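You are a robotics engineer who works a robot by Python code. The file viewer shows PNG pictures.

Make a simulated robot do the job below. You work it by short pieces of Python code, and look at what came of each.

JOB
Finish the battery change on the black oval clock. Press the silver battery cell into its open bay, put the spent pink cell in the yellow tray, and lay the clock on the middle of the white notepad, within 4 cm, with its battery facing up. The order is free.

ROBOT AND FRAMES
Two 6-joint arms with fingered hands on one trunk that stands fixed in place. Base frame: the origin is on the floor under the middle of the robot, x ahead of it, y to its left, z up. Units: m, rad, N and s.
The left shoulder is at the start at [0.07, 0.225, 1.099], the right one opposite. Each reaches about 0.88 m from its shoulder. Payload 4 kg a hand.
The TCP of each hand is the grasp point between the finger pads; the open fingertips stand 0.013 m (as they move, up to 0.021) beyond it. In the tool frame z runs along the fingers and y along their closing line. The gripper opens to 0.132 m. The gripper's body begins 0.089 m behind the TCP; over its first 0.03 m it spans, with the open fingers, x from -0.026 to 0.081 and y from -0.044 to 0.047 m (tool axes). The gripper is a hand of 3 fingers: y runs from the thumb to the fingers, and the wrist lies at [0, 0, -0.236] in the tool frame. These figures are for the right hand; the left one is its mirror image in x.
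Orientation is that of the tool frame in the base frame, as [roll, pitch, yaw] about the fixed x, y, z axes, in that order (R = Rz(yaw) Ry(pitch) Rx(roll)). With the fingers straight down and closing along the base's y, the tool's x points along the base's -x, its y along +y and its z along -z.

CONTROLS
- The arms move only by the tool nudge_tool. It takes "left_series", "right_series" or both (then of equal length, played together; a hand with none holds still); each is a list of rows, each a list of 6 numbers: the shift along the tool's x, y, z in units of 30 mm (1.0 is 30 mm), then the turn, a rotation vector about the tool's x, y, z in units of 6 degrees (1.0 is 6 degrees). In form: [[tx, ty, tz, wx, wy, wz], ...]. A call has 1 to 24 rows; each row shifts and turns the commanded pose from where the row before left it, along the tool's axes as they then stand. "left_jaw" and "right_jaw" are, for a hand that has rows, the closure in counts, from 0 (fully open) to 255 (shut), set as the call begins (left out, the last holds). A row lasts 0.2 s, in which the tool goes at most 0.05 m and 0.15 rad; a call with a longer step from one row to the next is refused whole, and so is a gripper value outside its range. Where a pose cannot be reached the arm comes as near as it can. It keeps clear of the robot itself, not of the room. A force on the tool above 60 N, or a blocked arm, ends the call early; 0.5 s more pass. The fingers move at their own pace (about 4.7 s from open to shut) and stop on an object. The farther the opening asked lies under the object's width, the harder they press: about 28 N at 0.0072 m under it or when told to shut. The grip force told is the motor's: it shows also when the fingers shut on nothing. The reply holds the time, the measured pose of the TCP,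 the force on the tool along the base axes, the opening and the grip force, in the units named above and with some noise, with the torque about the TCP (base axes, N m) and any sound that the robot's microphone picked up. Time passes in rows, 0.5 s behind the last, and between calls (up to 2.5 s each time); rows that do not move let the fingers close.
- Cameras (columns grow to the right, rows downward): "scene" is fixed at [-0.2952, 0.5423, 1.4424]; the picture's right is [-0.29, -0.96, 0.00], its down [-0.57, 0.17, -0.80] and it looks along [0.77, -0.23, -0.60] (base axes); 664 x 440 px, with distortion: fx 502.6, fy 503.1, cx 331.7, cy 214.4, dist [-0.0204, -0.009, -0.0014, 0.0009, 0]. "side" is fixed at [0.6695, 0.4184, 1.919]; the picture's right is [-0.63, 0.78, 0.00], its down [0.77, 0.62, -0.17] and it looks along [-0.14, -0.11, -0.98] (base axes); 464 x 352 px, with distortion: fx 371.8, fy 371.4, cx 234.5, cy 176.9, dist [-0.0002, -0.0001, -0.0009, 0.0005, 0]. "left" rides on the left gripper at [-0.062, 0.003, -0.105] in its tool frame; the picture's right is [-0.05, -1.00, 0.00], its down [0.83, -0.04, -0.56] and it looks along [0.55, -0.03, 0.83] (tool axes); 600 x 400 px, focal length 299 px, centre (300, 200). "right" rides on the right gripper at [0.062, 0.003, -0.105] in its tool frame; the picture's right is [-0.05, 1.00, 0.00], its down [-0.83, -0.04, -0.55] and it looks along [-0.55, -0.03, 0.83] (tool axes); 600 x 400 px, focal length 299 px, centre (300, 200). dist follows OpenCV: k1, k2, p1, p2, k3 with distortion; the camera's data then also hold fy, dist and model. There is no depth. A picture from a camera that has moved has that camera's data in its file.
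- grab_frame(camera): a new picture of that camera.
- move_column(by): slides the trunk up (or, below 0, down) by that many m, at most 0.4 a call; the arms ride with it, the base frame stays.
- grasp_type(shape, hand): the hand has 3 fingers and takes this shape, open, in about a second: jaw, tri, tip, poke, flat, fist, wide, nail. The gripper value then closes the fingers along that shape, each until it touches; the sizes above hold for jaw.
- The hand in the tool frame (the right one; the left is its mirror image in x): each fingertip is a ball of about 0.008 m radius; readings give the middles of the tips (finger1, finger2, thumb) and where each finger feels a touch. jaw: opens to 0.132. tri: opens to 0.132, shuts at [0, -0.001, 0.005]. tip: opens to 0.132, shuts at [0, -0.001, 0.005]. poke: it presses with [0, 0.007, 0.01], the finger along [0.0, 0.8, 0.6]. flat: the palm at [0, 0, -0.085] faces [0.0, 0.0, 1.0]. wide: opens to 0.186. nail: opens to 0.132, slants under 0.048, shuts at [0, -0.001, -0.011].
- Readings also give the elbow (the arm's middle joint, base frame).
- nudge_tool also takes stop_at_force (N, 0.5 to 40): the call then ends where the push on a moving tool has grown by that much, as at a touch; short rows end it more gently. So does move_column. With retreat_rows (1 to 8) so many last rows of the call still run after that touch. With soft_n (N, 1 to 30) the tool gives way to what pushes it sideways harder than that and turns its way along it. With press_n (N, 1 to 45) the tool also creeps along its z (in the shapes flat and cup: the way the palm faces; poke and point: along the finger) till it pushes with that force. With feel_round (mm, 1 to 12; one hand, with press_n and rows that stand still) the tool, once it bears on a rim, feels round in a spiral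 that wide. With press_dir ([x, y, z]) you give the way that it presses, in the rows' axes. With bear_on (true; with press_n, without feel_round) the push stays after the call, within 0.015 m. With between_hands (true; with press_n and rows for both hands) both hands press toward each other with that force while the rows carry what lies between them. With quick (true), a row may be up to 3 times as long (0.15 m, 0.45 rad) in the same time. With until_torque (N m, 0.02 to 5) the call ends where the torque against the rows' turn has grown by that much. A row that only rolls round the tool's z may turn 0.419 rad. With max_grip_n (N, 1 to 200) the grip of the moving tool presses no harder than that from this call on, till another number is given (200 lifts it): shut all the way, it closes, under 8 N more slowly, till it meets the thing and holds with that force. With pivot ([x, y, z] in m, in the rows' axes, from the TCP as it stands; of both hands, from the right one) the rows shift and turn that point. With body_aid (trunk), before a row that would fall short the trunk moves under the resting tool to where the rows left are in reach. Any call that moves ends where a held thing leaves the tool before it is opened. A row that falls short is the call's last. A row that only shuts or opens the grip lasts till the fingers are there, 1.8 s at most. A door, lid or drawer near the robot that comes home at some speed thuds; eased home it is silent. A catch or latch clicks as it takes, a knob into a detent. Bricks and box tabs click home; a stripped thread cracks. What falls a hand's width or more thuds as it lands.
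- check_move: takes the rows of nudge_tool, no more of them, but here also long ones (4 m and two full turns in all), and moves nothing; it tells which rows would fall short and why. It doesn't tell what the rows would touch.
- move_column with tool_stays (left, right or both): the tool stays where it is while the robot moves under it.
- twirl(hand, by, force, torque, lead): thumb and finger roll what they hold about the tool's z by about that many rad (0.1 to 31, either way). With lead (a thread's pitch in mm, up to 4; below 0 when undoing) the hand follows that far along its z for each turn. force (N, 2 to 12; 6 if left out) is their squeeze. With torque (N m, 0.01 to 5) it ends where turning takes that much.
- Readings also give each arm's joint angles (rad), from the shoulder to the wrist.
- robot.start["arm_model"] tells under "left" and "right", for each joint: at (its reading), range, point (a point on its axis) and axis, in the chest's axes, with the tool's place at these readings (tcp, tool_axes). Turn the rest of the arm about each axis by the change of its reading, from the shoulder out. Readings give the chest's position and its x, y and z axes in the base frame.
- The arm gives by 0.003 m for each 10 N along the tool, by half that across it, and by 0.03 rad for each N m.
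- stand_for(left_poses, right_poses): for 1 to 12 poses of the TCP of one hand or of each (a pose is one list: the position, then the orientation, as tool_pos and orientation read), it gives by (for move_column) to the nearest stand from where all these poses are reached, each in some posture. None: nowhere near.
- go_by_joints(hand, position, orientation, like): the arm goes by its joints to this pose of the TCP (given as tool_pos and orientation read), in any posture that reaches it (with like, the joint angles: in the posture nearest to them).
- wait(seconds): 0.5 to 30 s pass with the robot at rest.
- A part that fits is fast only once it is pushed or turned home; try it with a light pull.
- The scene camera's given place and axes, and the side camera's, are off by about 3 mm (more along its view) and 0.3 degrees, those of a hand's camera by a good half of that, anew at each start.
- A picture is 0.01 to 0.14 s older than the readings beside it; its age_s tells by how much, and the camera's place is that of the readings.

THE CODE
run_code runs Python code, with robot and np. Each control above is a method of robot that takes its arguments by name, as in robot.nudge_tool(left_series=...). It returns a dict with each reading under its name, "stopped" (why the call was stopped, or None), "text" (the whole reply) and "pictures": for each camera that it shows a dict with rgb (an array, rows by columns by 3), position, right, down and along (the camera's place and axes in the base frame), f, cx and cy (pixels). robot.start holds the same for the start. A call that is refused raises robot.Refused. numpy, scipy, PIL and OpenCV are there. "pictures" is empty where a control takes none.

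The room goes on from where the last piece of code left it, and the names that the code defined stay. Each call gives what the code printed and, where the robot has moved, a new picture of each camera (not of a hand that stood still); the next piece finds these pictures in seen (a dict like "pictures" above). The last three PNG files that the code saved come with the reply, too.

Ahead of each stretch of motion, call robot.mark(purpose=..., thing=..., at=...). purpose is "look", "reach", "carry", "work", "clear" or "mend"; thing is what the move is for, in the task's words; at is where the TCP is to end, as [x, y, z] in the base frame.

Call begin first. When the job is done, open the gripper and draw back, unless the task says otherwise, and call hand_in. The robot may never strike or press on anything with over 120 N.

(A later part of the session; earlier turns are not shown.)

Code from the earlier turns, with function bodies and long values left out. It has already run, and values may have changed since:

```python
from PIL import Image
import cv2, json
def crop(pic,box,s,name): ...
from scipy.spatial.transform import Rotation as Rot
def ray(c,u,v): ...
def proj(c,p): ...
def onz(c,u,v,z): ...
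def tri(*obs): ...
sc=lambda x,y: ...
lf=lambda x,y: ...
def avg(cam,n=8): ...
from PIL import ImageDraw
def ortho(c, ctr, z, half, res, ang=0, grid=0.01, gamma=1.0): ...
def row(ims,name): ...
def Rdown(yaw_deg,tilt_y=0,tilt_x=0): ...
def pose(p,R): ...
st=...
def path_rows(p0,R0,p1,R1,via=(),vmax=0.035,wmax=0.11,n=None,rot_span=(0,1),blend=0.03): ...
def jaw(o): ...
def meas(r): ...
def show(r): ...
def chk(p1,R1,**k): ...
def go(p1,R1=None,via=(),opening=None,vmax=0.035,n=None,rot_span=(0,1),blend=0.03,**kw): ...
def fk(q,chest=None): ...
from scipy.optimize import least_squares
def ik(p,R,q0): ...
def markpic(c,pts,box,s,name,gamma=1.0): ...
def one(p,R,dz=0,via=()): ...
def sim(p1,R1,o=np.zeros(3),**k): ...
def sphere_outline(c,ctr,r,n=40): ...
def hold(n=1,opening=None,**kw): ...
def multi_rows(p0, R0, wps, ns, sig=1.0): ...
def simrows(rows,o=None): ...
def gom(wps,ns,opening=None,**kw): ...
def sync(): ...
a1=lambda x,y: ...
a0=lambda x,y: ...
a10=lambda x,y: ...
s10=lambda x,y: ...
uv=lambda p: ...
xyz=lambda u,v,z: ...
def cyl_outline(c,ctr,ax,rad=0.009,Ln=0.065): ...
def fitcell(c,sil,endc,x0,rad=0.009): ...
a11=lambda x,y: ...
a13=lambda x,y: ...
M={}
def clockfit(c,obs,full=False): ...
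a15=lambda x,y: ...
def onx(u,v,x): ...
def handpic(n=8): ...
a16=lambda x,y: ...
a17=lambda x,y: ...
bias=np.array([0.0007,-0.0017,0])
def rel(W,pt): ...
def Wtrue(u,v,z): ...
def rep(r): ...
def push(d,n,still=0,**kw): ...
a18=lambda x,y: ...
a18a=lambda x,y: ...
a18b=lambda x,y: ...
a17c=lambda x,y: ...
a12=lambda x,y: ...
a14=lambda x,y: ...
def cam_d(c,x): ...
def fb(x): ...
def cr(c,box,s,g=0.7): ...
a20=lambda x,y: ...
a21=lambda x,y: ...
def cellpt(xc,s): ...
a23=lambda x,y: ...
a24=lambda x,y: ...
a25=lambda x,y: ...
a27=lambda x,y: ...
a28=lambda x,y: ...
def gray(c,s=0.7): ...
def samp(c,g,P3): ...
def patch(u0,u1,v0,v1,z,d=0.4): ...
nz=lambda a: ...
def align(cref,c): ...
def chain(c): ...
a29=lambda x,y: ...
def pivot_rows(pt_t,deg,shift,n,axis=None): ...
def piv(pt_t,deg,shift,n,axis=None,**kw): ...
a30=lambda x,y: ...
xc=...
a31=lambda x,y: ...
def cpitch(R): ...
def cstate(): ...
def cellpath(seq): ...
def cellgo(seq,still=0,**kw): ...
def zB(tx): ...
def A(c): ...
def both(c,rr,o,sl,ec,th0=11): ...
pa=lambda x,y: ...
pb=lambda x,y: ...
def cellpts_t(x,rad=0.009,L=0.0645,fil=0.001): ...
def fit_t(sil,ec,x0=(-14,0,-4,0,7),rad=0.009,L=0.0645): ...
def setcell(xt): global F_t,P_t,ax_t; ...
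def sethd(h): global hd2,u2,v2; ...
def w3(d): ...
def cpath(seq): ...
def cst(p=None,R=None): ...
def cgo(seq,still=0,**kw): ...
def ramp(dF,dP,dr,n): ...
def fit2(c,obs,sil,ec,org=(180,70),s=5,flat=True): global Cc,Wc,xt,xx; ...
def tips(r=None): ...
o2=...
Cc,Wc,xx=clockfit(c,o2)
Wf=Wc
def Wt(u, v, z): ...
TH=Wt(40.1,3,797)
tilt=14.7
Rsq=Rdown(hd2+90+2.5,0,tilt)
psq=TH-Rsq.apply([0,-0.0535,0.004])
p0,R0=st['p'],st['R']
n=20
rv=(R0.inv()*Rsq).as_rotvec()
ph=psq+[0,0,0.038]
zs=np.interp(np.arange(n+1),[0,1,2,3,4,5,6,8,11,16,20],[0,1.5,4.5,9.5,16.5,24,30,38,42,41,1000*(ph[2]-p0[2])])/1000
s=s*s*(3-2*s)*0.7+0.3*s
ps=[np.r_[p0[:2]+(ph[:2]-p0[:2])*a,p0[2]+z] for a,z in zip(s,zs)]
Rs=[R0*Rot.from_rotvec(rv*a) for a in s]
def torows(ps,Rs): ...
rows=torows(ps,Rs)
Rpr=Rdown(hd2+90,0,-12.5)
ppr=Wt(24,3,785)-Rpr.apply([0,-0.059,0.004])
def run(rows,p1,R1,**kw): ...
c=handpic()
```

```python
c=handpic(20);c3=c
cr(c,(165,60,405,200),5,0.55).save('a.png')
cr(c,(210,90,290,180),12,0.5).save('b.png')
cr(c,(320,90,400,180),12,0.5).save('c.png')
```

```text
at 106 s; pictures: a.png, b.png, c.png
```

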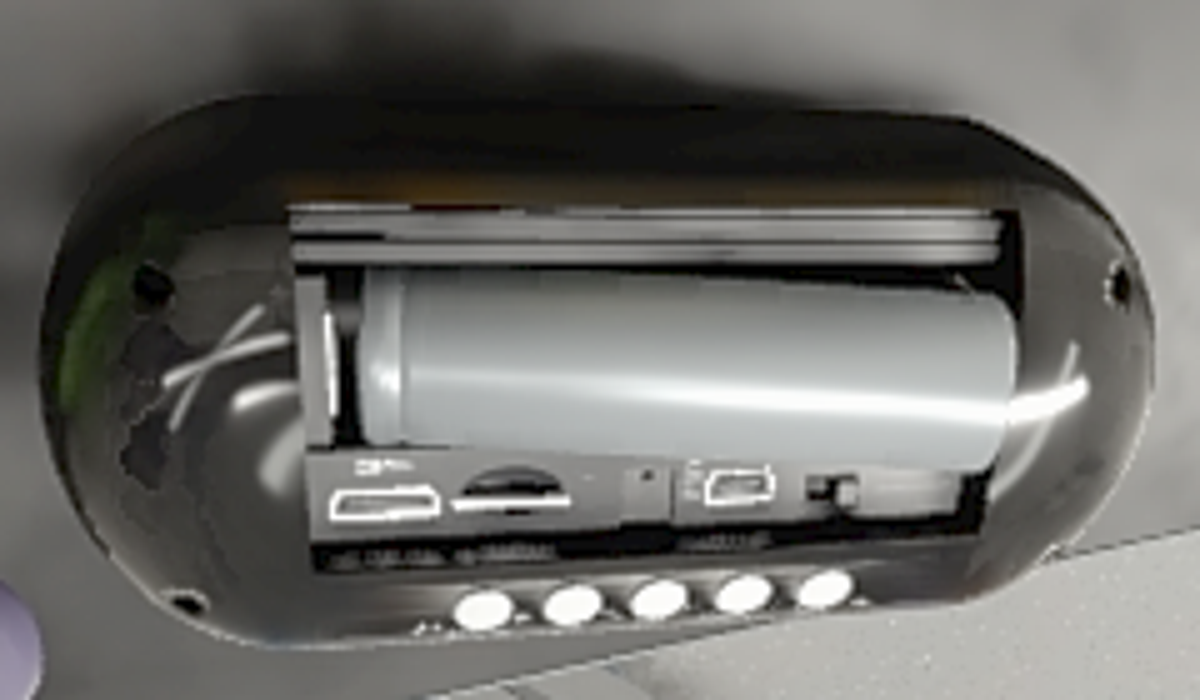

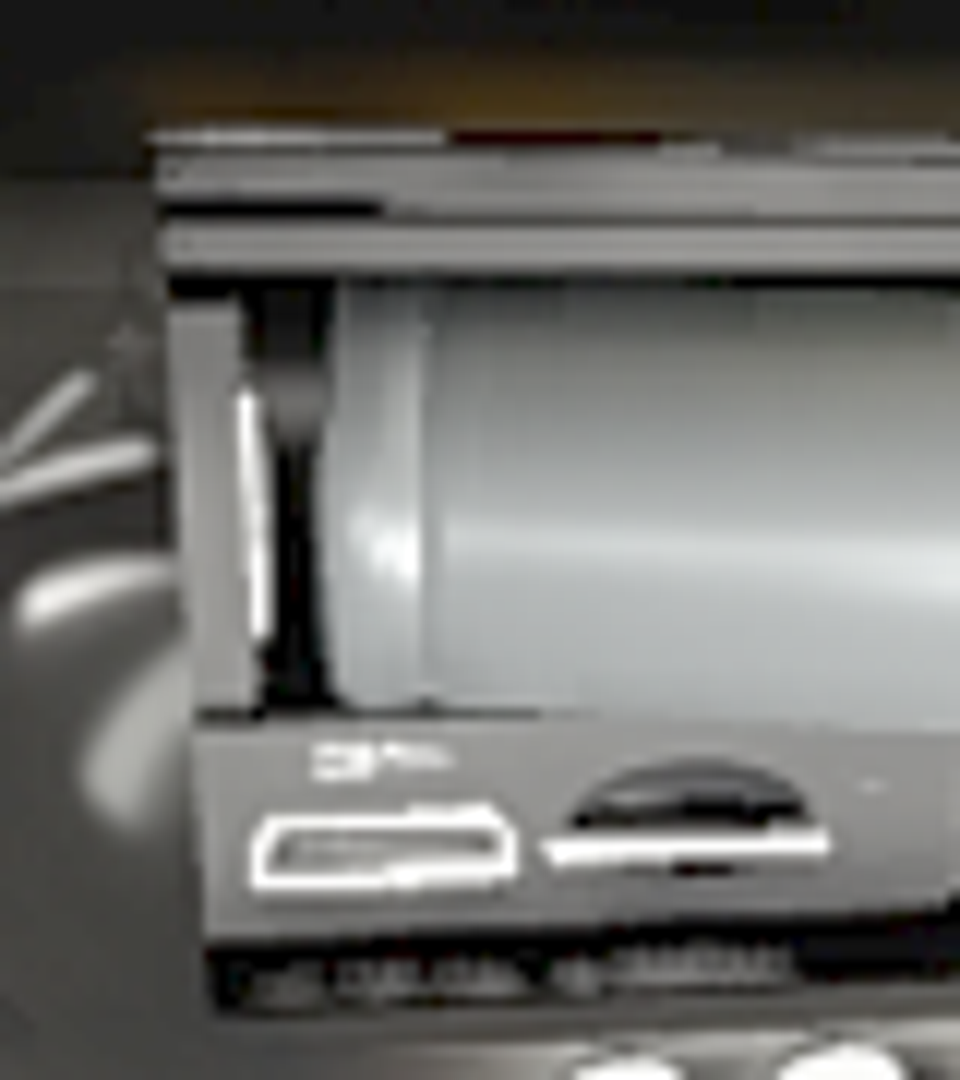

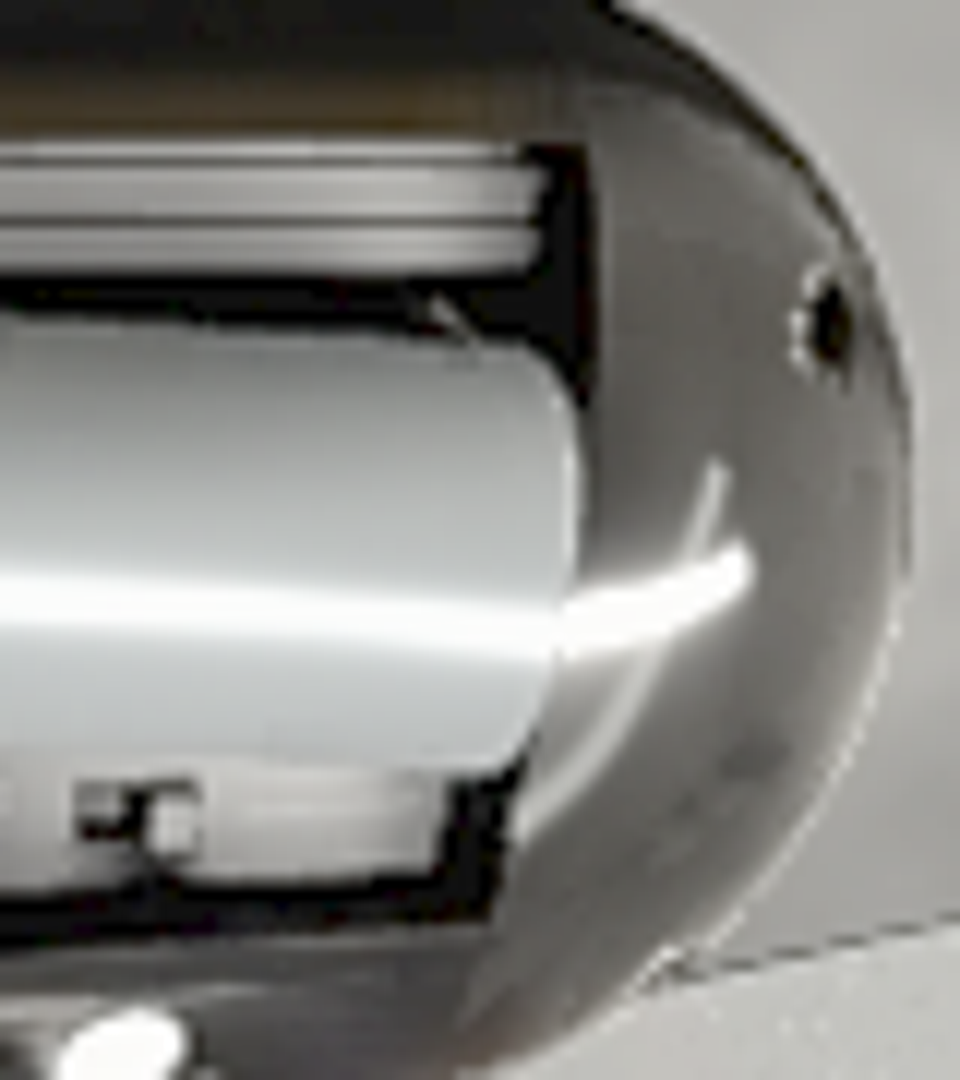

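```python
def fit3(c,obs,sil,org,s,x0=(2,3,781,0,10)):
    global xc
    o=fit2(c,obs,None,None,org,s)
    f=lambda x,y:(org[0]+x/s-.5,org[1]+y/s-.5);sl=[f(*q) for q in sil]
    def pts(x):
        P,_,_=cellpts_t(np.array([0,0,0,x[3],x[4]]),0.0091,x[5]/1000);P=(P-P.mean(0))*1000+x[:3]
        return np.array([xyz(*q) for q in P])
    def g(x):
        h=cv2.convexHull(proj(Cc,pts(x)).astype(np.float32))
        return np.r_[[cv2.pointPolygonTest(h,(float(u),float(v)),True) for u,v in sl],(x[5]-64.5)/1.0,(cellpt(x,-32)[1]-3.1)/0.5,(cellpt(x,32)[1]-3)/1.5]
    jac=lambda x:np.stack([(g(x+d*0.05)-g(x-d*0.05))/0.1 for d in np.eye(6)],1)
    s_=least_squares(g,np.r_[x0,64.5],jac);xc=s_.x
    print('cell',xc.round(2),np.abs(s_.fun).max().round(2),'plus',cellpt(xc,-xc[5]/2).round(1),'flat',cellpt(xc,xc[5]/2).round(1));return o
o3=fit3(c,dict(b1=(824,589),b2=(743,594),b3=(659,599),b4=(572,605),b5=(483,610),corner=(313,571),farR=(187,604),farL=(153,285),scrL=(1120,283),usb=(740,486),usb2=(386,504),plL=(327,312),plR=(334,415)),
 [(359,360),(366,420),(560,451),(700,461),(850,467),(960,471),(1005,440),(1018,360),(1010,315),(950,291),(800,282),(650,274)],(165,60),5)
sync()
for q in [(40,370),(60,250),(100,530),(170,615)]: print(rel(Wc,onz(c,165+q[0]/5-.5,60+q[1]/5-.5,0.772)))
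for q in [(1155,350),(1130,460),(1120,240)]: print(rel(Wc,onz(c,165+q[0]/5-.5,60+q[1]/5-.5,0.778)))
tips()
```

```text
clock du,dv,yaw,dz,roll,pitch [  1.46 -30.39 -17.36   1.88   0.01   1.26] res 2.94
clock du,dv,yaw,dz,roll,pitch [  1.68 -30.71 -16.9    1.38] res 3.22
{'b1': (np.float64(0.1), np.float64(0.3)), 'b2': (np.float64(-0.2), np.float64(0.2)), 'b3': (np.float64(-0.4), np.float64(0.2)), 'b4': (np.float64(-0.6), np.float64(-0.1)), 'b5': (np.float64(-1.3), np.float64(-0.4)), 'corner': (np.float64(-1.3), np.float64(0.6)), 'farR': (np.float64(3.2), np.float64(0.5)), 'farL': (np.float64(2.5), np.float64(-0.0)), 'scrL': (np.float64(1.3), np.float64(-0.5)), 'usb': (np.float64(0.2), np.float64(0.1)), 'usb2': (np.float64(-1.6), np.float64(-0.4)), 'plL': (np.float64(-1.0), np.float64(-0.0)), 'plR': (np.float64(-1.5), np.float64(-0.4))}
heading -54.9 centre [0.5783 0.3367 0.7694]
cell [  1.74   2.97 781.11  -0.17   9.85  64.22] 0.5 plus [-29.9   3.1 775.7] flat [ 33.4   2.9 786.6]
[-61.3  -0.6 770.6]
[-57.9  11.3 770.6]
[-57.8 -18.2 770.6]
[-51.8 -29.  770.6]
[ 58.8   2.7 776.6]
[ 59.4 -11.  776.6]
[ 50.7  15.2 776.6]
f1 ball [-69.3   8.3 800. ]
f2 ball [-69.2 -15.9 800. ]
th ball [ 49.7   0.2 832.4]
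touch []
TCP [-11.5  -1.5 820.5] F uvz [-0.59 -0.32 -0.7 ] T uvz [-0.012 -0.016 -0.03 ]
at 106 s; pictures: none, as the robot has not moved
```

```python
Wf=Wc;sync()
Rsq=Rdown(hd2+90+2.5,0,14.0)
TH=Wt(39.6,2.6,797.3);psq=TH-Rsq.apply([0,-0.0548,0.004])
robot.mark(purpose='mend',thing='silver battery cell',at=[float(x) for x in psq])
r=go(psq,Rsq,n=6,stop_at_force=4);sync();tips()
c=handpic(12);cr(c,(120,100,480,300),4,0.55).save('a.png');cr(avg('scene',16),(275,175,355,245),12,0.6).save('b.png')
```

```text
t 107.5 stopped None pos [0.573  0.3493 0.7875] err mm [-0.7 -1.1 -0.4] rot err deg [-0.22 -0.02 -0.27]
   left_orientation: [-2.894, -0.002, -2.49]
   left_force: [0.5, -0.1, -0.8]
   left_wrist_torque: [-0.02, -0.01, 0.0]
   left_opening: 0.105
   left_grasp_force: 0.1
   left_fingertips: [[-0.012, 0.0607, 0.0052], [0.0122, 0.0615, 0.005], [0.0005, -0.0622, 0.0041]]
   left_joint angles: [2.456, 0.543, 0.0, 1.641, -0.269, -0.668, 2.042]
   left_elbow: [0.269, 0.393, 1.2244]
   left joints allow a turn about the tool's z of: [4.887, -0.873]
   trunk travel left (down, up): [-0.563, 0.277]
   chest position: [0.0201, 0.0008, 1.0291]
f1 ball [-72.    8.7 765.8]
f2 ball [-71.9 -15.5 765.8]
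th ball [ 47.2   0.9 797. ]
touch []
TCP [-14.   -1.  785.7] F uvz [ 0.37  0.35 -0.8 ] T uvz [-0.003 -0.022  0.   ]
at 107 s; pictures: scene, left, side, a.png, b.png
```

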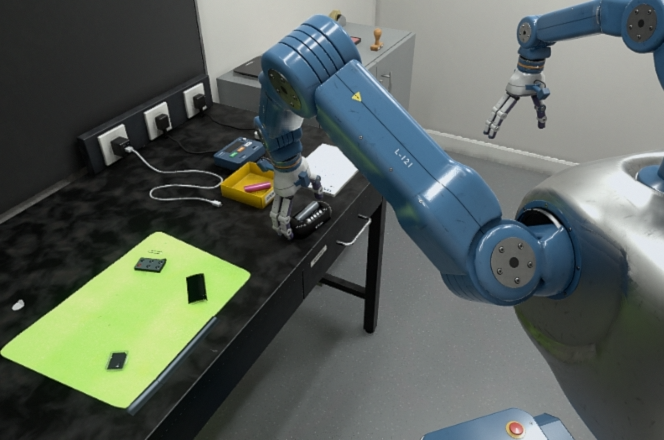

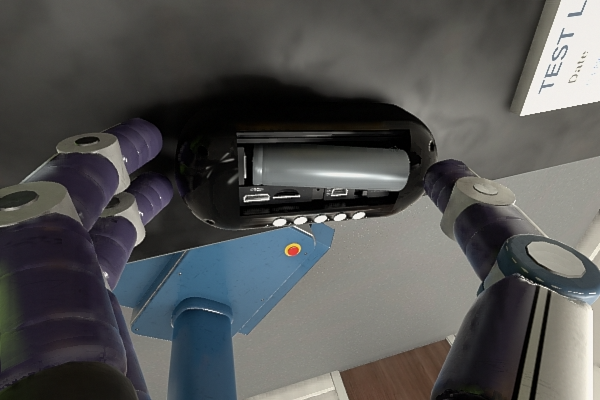

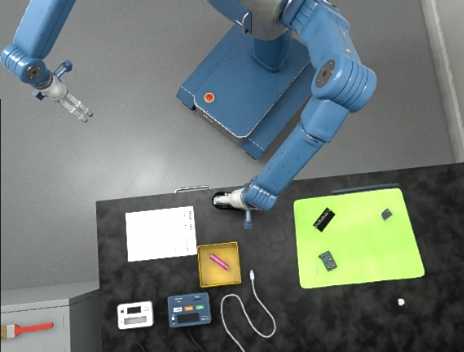

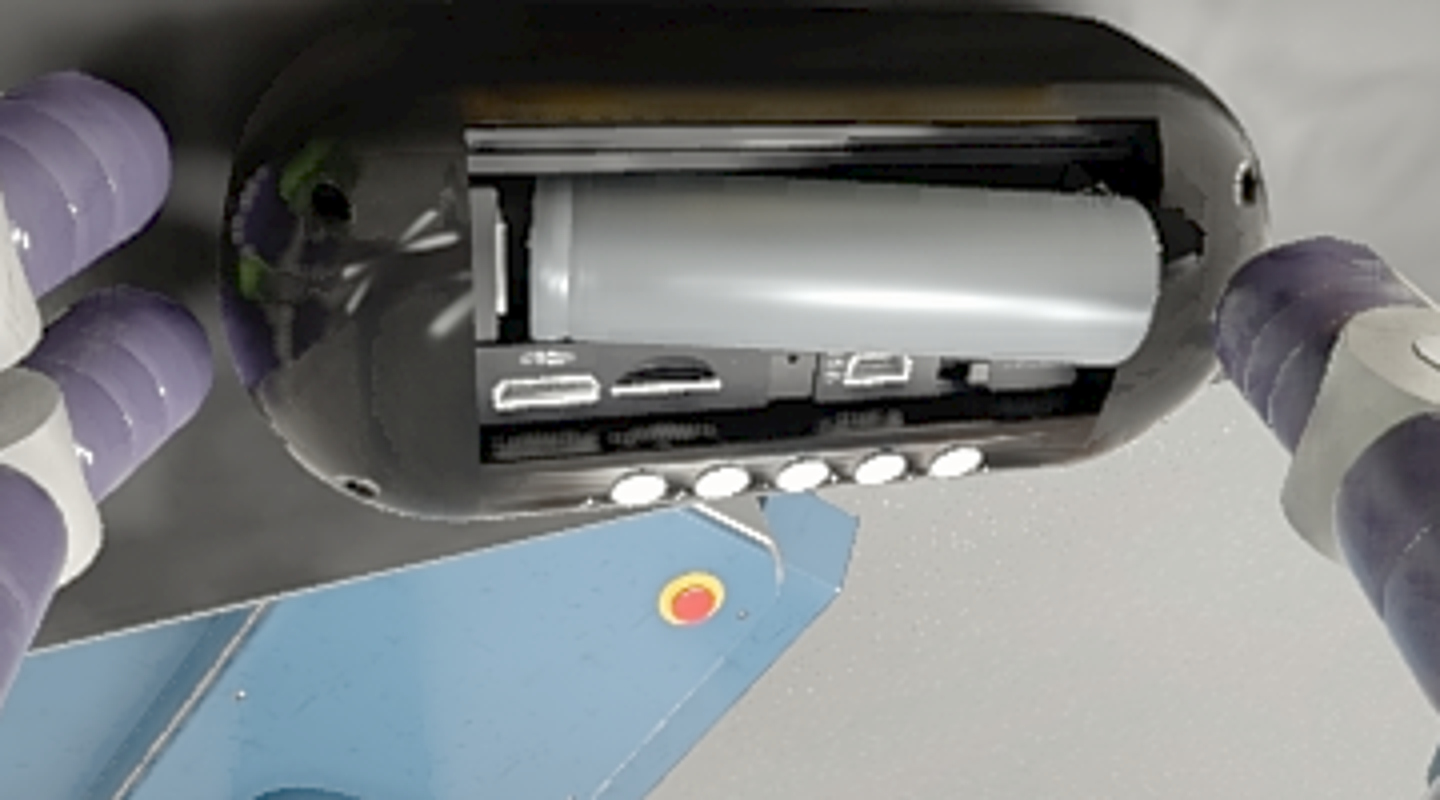

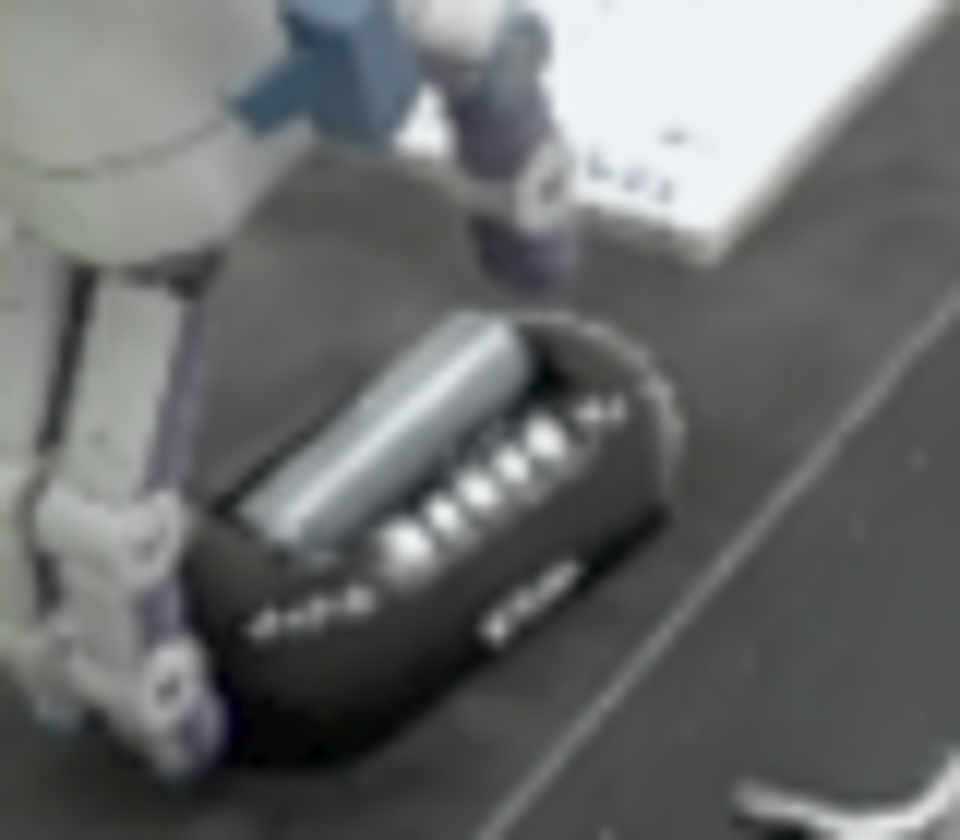

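```python
c4=c
o4=fit3(c,dict(b1=(955,461),b2=(881,468),b3=(803,474),b4=(721,482),b5=(638,489),corner=(481,464),farR=(360,487),farL=(331,201),scrL=(1248,183),usb=(878,369),usb2=(547,392),plL=(499,221),plR=(503,312)),
 [(530,260),(533,322),(720,345),(860,352),(1000,360),(1100,363),(1140,335),(1160,265),(1150,215),(1090,194),(950,186),(820,179)],(120,100),4)
tips();p,R=meas(st['last'])
T=np.array(st['last']['left_fingertips'])
def balls(c,P,box,s,name,g=0.55,extra=None):
    im=cr(c,box,s,g);d=ImageDraw.Draw(im)
    for q in P:
        a=q-np.array(c['position']);D=np.linalg.norm(a);a/=D;e1=np.cross(a,[0,0,1]);e1/=np.linalg.norm(e1);e2=np.cross(a,e1);t=np.linspace(0,2*np.pi,40)
        for u,v in proj(c,q+0.008*(np.outer(np.cos(t),e1)+np.outer(np.sin(t),e2))):
            x=(u+.5-box[0])*s;y=(v+.5-box[1])*s;d.ellipse([x-1.5,y-1.5,x+1.5,y+1.5],fill=(255,0,0))
    if extra is not None:
        for u,v in proj(c,extra):
            x=(u+.5-box[0])*s;y=(v+.5-box[1])*s;d.ellipse([x-2,y-2,x+2,y+2],fill=(0,255,0))
    im.save(name)
balls(c,p+R.apply(T-bias),(100,100,500,260),4,'a.png')
cs=avg('scene',24)
balls(cs,p+R.apply(T-bias),(275,175,355,245),12,'b.png',extra=[Wc(*M[k]) for k in ('b1','b2','b3','b4','b5')]+[Wc(*(cellpt(xc,32)+9*np.array([-0.17*np.cos(t),np.sin(t),np.cos(t)]))) for t in np.linspace(-2,2,15)])
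```

```text
clock du,dv,yaw,dz,roll,pitch [  1.74 -31.59 -17.58   0.77  -0.17   0.85] res 3.57
clock du,dv,yaw,dz,roll,pitch [  1.89 -31.82 -17.19   0.47] res 3.4
{'b1': (np.float64(0.1), np.float64(0.5)), 'b2': (np.float64(-0.4), np.float64(0.2)), 'b3': (np.float64(-0.6), np.float64(0.4)), 'b4': (np.float64(-0.6), np.float64(-0.2)), 'b5': (np.float64(-1.5), np.float64(-0.6)), 'corner': (np.float64(-1.9), np.float64(-0.2)), 'farR': (np.float64(3.4), np.float64(1.5)), 'farL': (np.float64(3.4), np.float64(0.5)), 'scrL': (np.float64(1.6), np.float64(-0.5)), 'usb': (np.float64(0.6), np.float64(-0.3)), 'usb2': (np.float64(-1.6), np.float64(-0.8)), 'plL': (np.float64(-1.2), np.float64(-0.4)), 'plR': (np.float64(-1.9), np.float64(-0.2))}
heading -55.2 centre [0.5778 0.3357 0.7685]
cell [  1.63   2.87 780.65  -0.29   9.6   64.1 ] 0.87 plus [-30.    3.  775.4] flat [ 33.2   2.7 785.9]
f1 ball [-72.6   9.3 766.7]
f2 ball [-72.4 -14.9 766.7]
th ball [ 46.7   2.2 797.9]
touch []
TCP [-14.6  -0.1 786.6] F uvz [ 0.37  0.35 -0.8 ] T uvz [-0.003 -0.022  0.   ]
at 107 s; pictures: a.png, b.png
```

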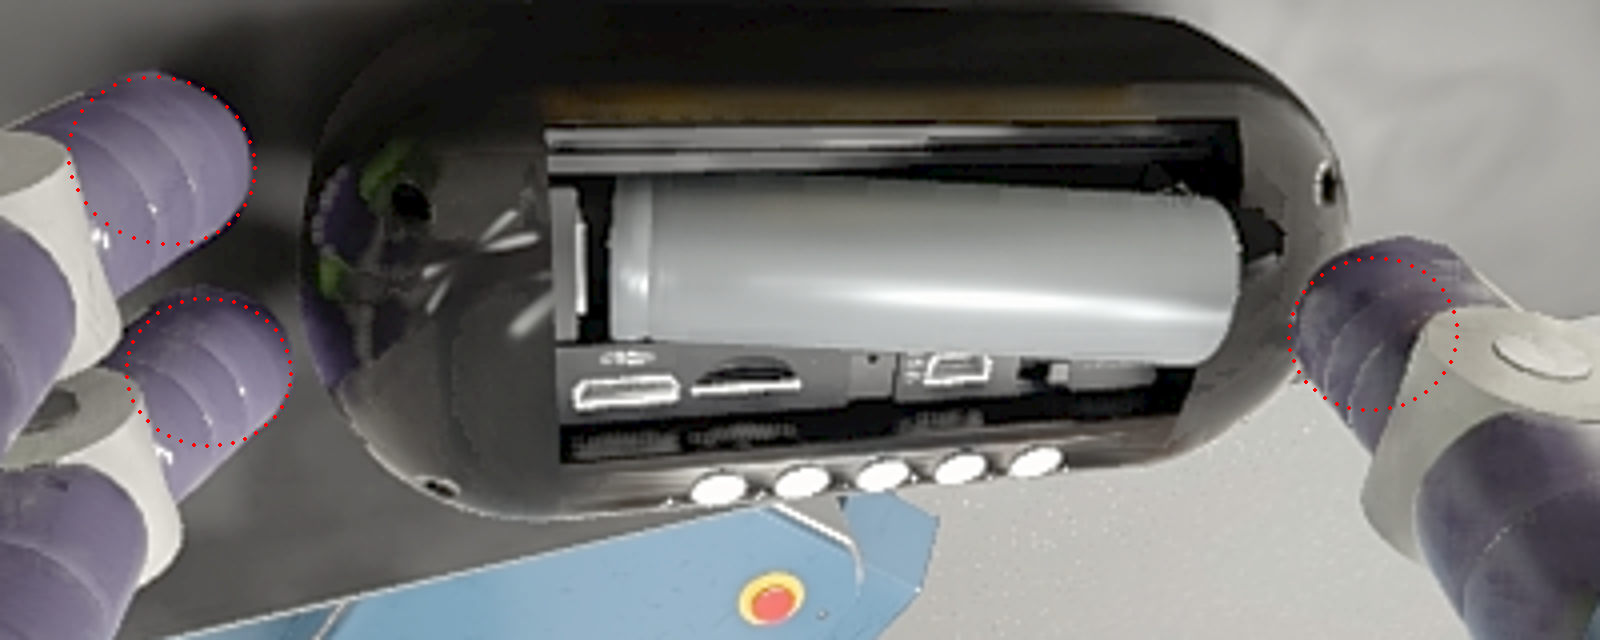

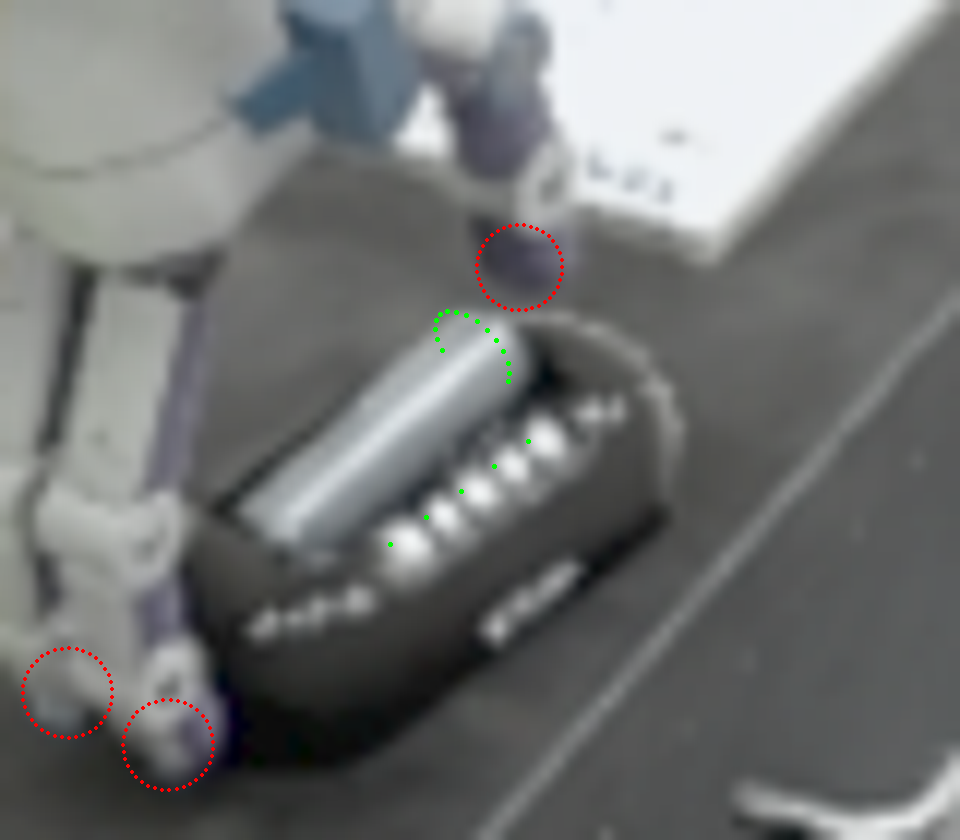

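```python
sync();p,R=st['p'],st['R']
Ff=p+R.apply([0,0.055,0.005]);R1=R*Rot.from_euler('x',-1.1,degrees=True);p1=Ff-R1.apply([0,0.055,0.005])
print((p1+R1.apply([0,-0.055,0.004])-p-R.apply([0,-0.055,0.004]))*1000)
robot.mark(purpose='mend',thing='silver battery cell',at=[float(x) for x in p1])
r=run(torows([p,p1],[R,R1])+[[0.]*6]*7,p1,R1,left_jaw=jaw(0.080),max_grip_n=24);sync();tips()
c=handpic(12);cr(c,(120,100,480,300),4,0.55).save('a.png');cr(avg('scene',16),(275,175,355,245),12,0.6).save('b.png')
```

```text
[ 0.31   -0.4132 -2.0478]
t 109.5 stopped None pos [0.5725 0.3489 0.7876] err mm [-0.7 -0.1  1.1] rot err deg [ 0.52 -0.04  0.17]
   left_orientation: [-2.92, 0.004, -2.487]
   left_force: [0.4, 0.5, 2.6]
   left_mean force: [0.27, -0.05, 1.86]
   left_wrist_torque: [0.1, 0.04, -0.02]
   left_opening: 0.0836
   left_grasp_force: 16.0
   left_fingertips: [[-0.0117, 0.0475, 0.0057], [0.0121, 0.0526, 0.0048], [0.0002, -0.0522, 0.0039]]
   left_touch: [[-0.0093, 0.0443, 0.0083], [0.0107, 0.0492, 0.0083], [0.0004, -0.0462, 0.0046]]
   left_joint angles: [2.452, 0.522, 0.0, 1.639, -0.283, -0.675, 2.07]
   left_elbow: [0.2722, 0.387, 1.2264]
   left joints allow a turn about the tool's z of: [4.887, -0.873]
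   trunk travel left (down, up): [-0.563, 0.277]
   chest position: [0.0199, 0.0007, 1.0291]
f1 ball [-60.1   8.9 770.8]
f2 ball [-64.2 -15.1 770.5]
th ball [ 37.2   1.5 794.4]
touch [array([-56.3,   6.7, 769. ]), array([-60.2, -13.5, 767.8]), array([ 31.5,   1. , 792.4])]
TCP [-14.6  -0.7 786.8] F uvz [0.2  0.19 1.86] T uvz [ 0.024  0.105 -0.02 ]
at 109 s; pictures: scene, left, side, a.png, b.png
```

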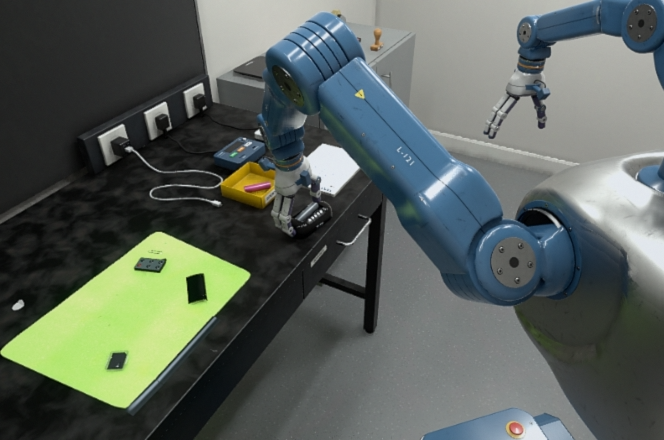

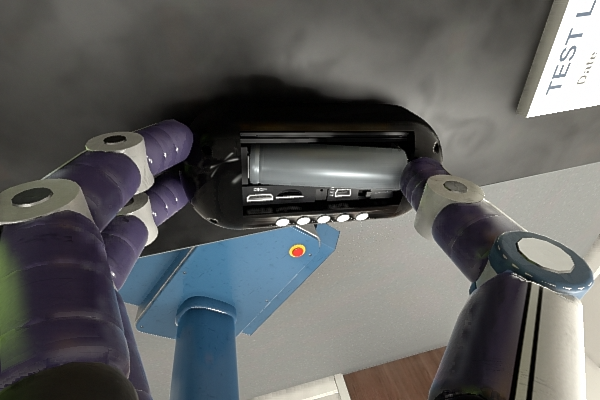

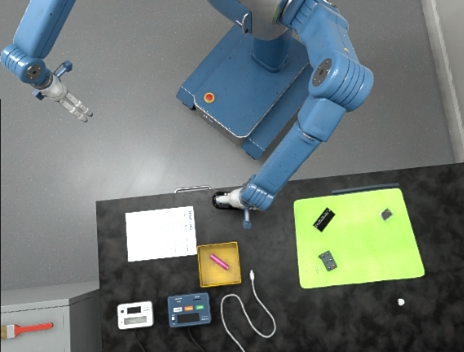

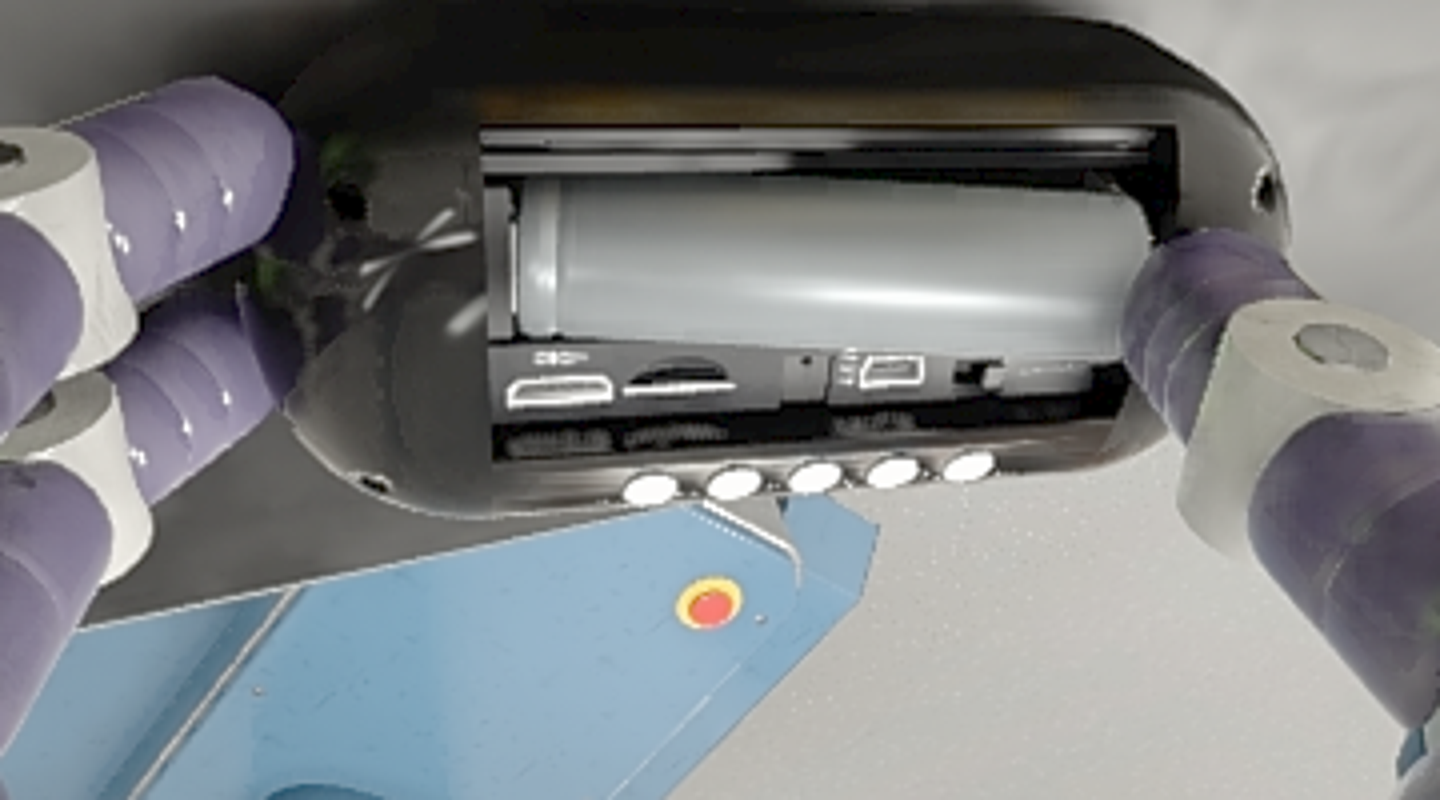

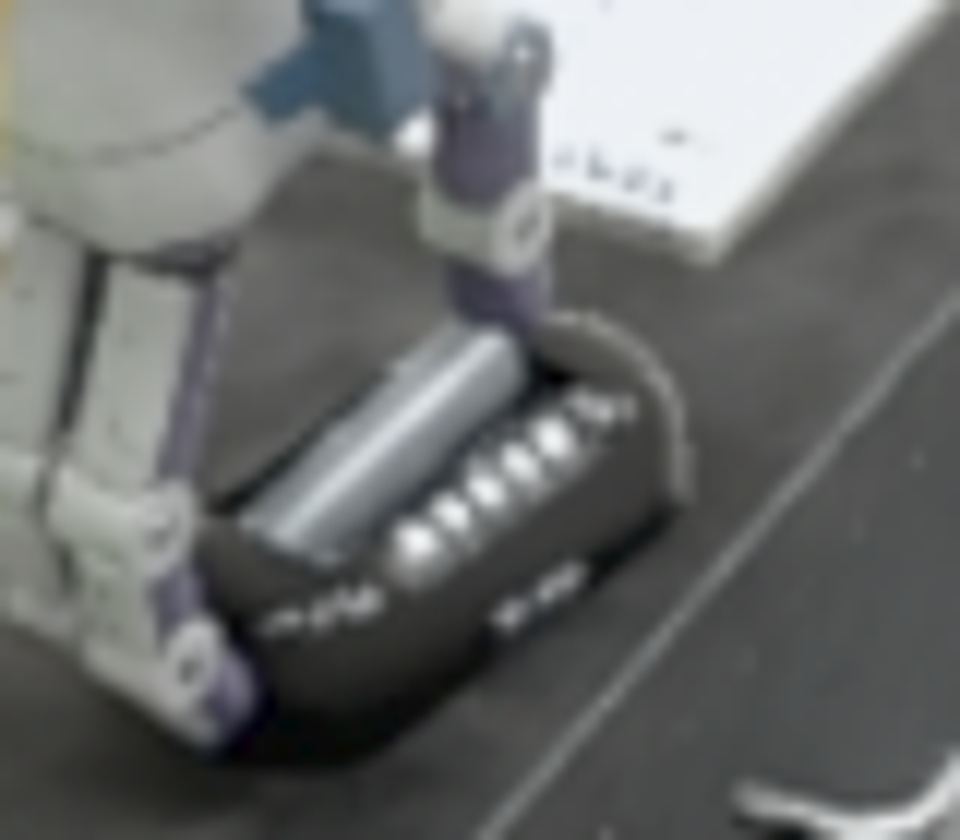

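```python
c=handpic(24);c5=c
o5=fit3(c,dict(b1=(967,465),b2=(892,472),b3=(815,477),b4=(734,483),b5=(650,489),corner=(493,463),farR=(373,484),farL=(347,203),scrL=(1267,189),usb=(892,371),usb2=(560,390),plL=(513,221),plR=(515,312)),
 [(519,260),(521,322),(720,343),(860,348),(1000,354),(1090,357),(1150,240),(1138,208),(1080,192),(950,184),(820,178)],(120,100),4)
tips()
a=cr(c,(225,125,285,205),10,0.5);b=cr(c,(370,120,430,200),10,0.4)
im=Image.new('RGB',(1200,800));im.paste(a,(0,0));im.paste(b,(600,0));im.save('a.png')
a=cr(c4,(225,125,285,205),10,0.5);b=cr(c4,(370,120,430,200),10,0.4)
im=Image.new('RGB',(1200,800));im.paste(a,(0,0));im.paste(b,(600,0));im.save('b.png')
```

```text
clock du,dv,yaw,dz,roll,pitch [  2.73 -32.33 -17.35   1.09   0.86   1.12] res 3.34
clock du,dv,yaw,dz,roll,pitch [  2.87 -32.98 -16.76   0.43] res 3.61
{'b1': (np.float64(0.4), np.float64(0.6)), 'b2': (np.float64(-0.1), np.float64(0.1)), 'b3': (np.float64(-0.6), np.float64(0.3)), 'b4': (np.float64(-0.9), np.float64(-0.0)), 'b5': (np.float64(-1.5), np.float64(-0.5)), 'corner': (np.float64(-1.8), np.float64(-0.4)), 'farR': (np.float64(3.6), np.float64(1.6)), 'farL': (np.float64(3.1), np.float64(-0.2)), 'scrL': (np.float64(1.2), np.float64(-0.7)), 'usb': (np.float64(0.4), np.float64(0.1)), 'usb2': (np.float64(-1.5), np.float64(-0.3)), 'plL': (np.float64(-1.3), np.float64(-0.2)), 'plR': (np.float64(-1.5), np.float64(-0.3))}
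heading -54.8 centre [0.5779 0.3342 0.7684]
cell [ -0.41   2.93 779.41  -0.22   8.11  64.75] 0.42 plus [-32.5   3.1 774.9] flat [ 31.7   2.8 783.9]
f1 ball [-61.3  10.2 770.8]
f2 ball [-65.5 -13.8 770.5]
th ball [ 35.9   2.  794.5]
touch [array([-57.5,   8. , 769. ]), array([-61.5, -12.2, 767.8]), array([ 30.3,   1.6, 792.5])]
TCP [-15.8   0.2 786.8] F uvz [0.2  0.19 1.86] T uvz [ 0.025  0.105 -0.02 ]
at 109 s; pictures: a.png, b.png
```

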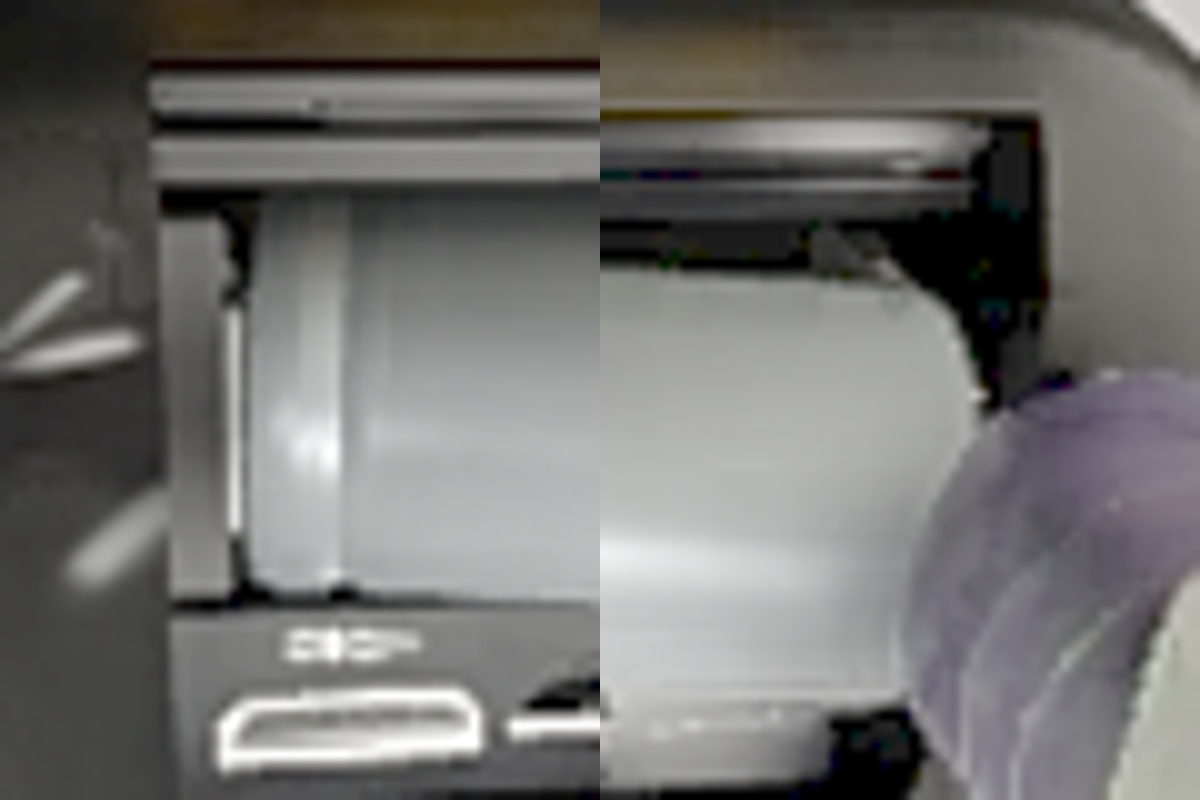

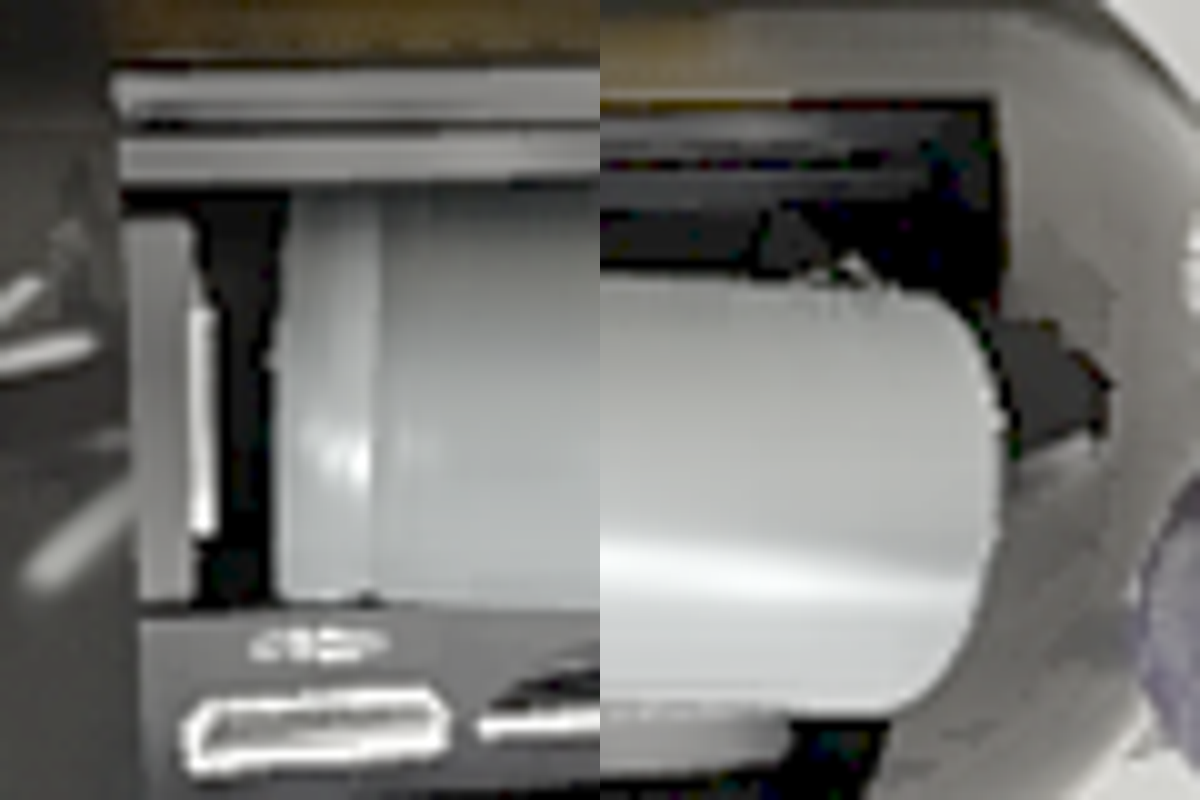

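```python
sync();p,R=st['p'],st['R']
Ff=p+R.apply([0,0.050,0.005]);Rs=[R*Rot.from_euler('x',-2.2*a,degrees=True) for a in (0,.2,.5,.8,1)];ps=[Ff+np.array([0,0,0.0004*a])-Q.apply([0,0.050,0.005]) for Q,a in zip(Rs,(0,.2,.5,.8,1))]
robot.mark(purpose='work',thing='silver battery cell',at=[float(x) for x in ps[-1]])
r=run(torows(ps,Rs)+[[0.]*6]*2,ps[-1],Rs[-1],left_jaw=jaw(0.0765),stop_at_force=10);sync();tips()
c=handpic(12);cr(c,(120,100,480,300),4,0.55).save('a.png');cr(avg('scene',16),(275,175,355,245),12,0.6).save('b.png')
```

```text
t 110.8 stopped None pos [0.5742 0.3479 0.787 ] err mm [ 1.3 -0.5  0.8] rot err deg [-0.11  0.2  -0.29]
   left_orientation: [-2.959, 0.0, -2.492]
   left_force: [0.1, 0.1, 3.6]
   left_mean force: [-0.63, 0.1, 3.66]
   left_wrist_torque: [0.12, 0.07, -0.02]
   left_opening: 0.0827
   left_grasp_force: 23.7
   left_fingertips: [[-0.0122, 0.0479, 0.0058], [0.0121, 0.0526, 0.0048], [0.0001, -0.0507, 0.0036]]
   left_touch: [[-0.0092, 0.0443, 0.008], [0.011, 0.0474, 0.0058], [0.0002, -0.0457, 0.0059]]
   left_joint angles: [2.435, 0.489, 0.0, 1.62, -0.286, -0.696, 2.089]
   left_elbow: [0.2756, 0.3719, 1.2292]
   left joints allow a turn about the tool's z of: [5.061, -0.873]
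   trunk travel left (down, up): [-0.563, 0.277]
   chest position: [0.0198, 0.0004, 1.0291]
f1 ball [-60.5  11.7 771.9]
f2 ball [-64.4 -12.8 772. ]
th ball [ 36.5   2.7 791.9]
touch [array([-56.4,   8.8, 770.3]), array([-59.2, -11.5, 771.9]), array([ 32. ,   2.4, 788.8])]
TCP [-14.    1.1 786.3] F uvz [-0.45 -0.46  3.66] T uvz [ 0.012  0.138 -0.02 ]
at 111 s; pictures: scene, side, a.png, b.png
```

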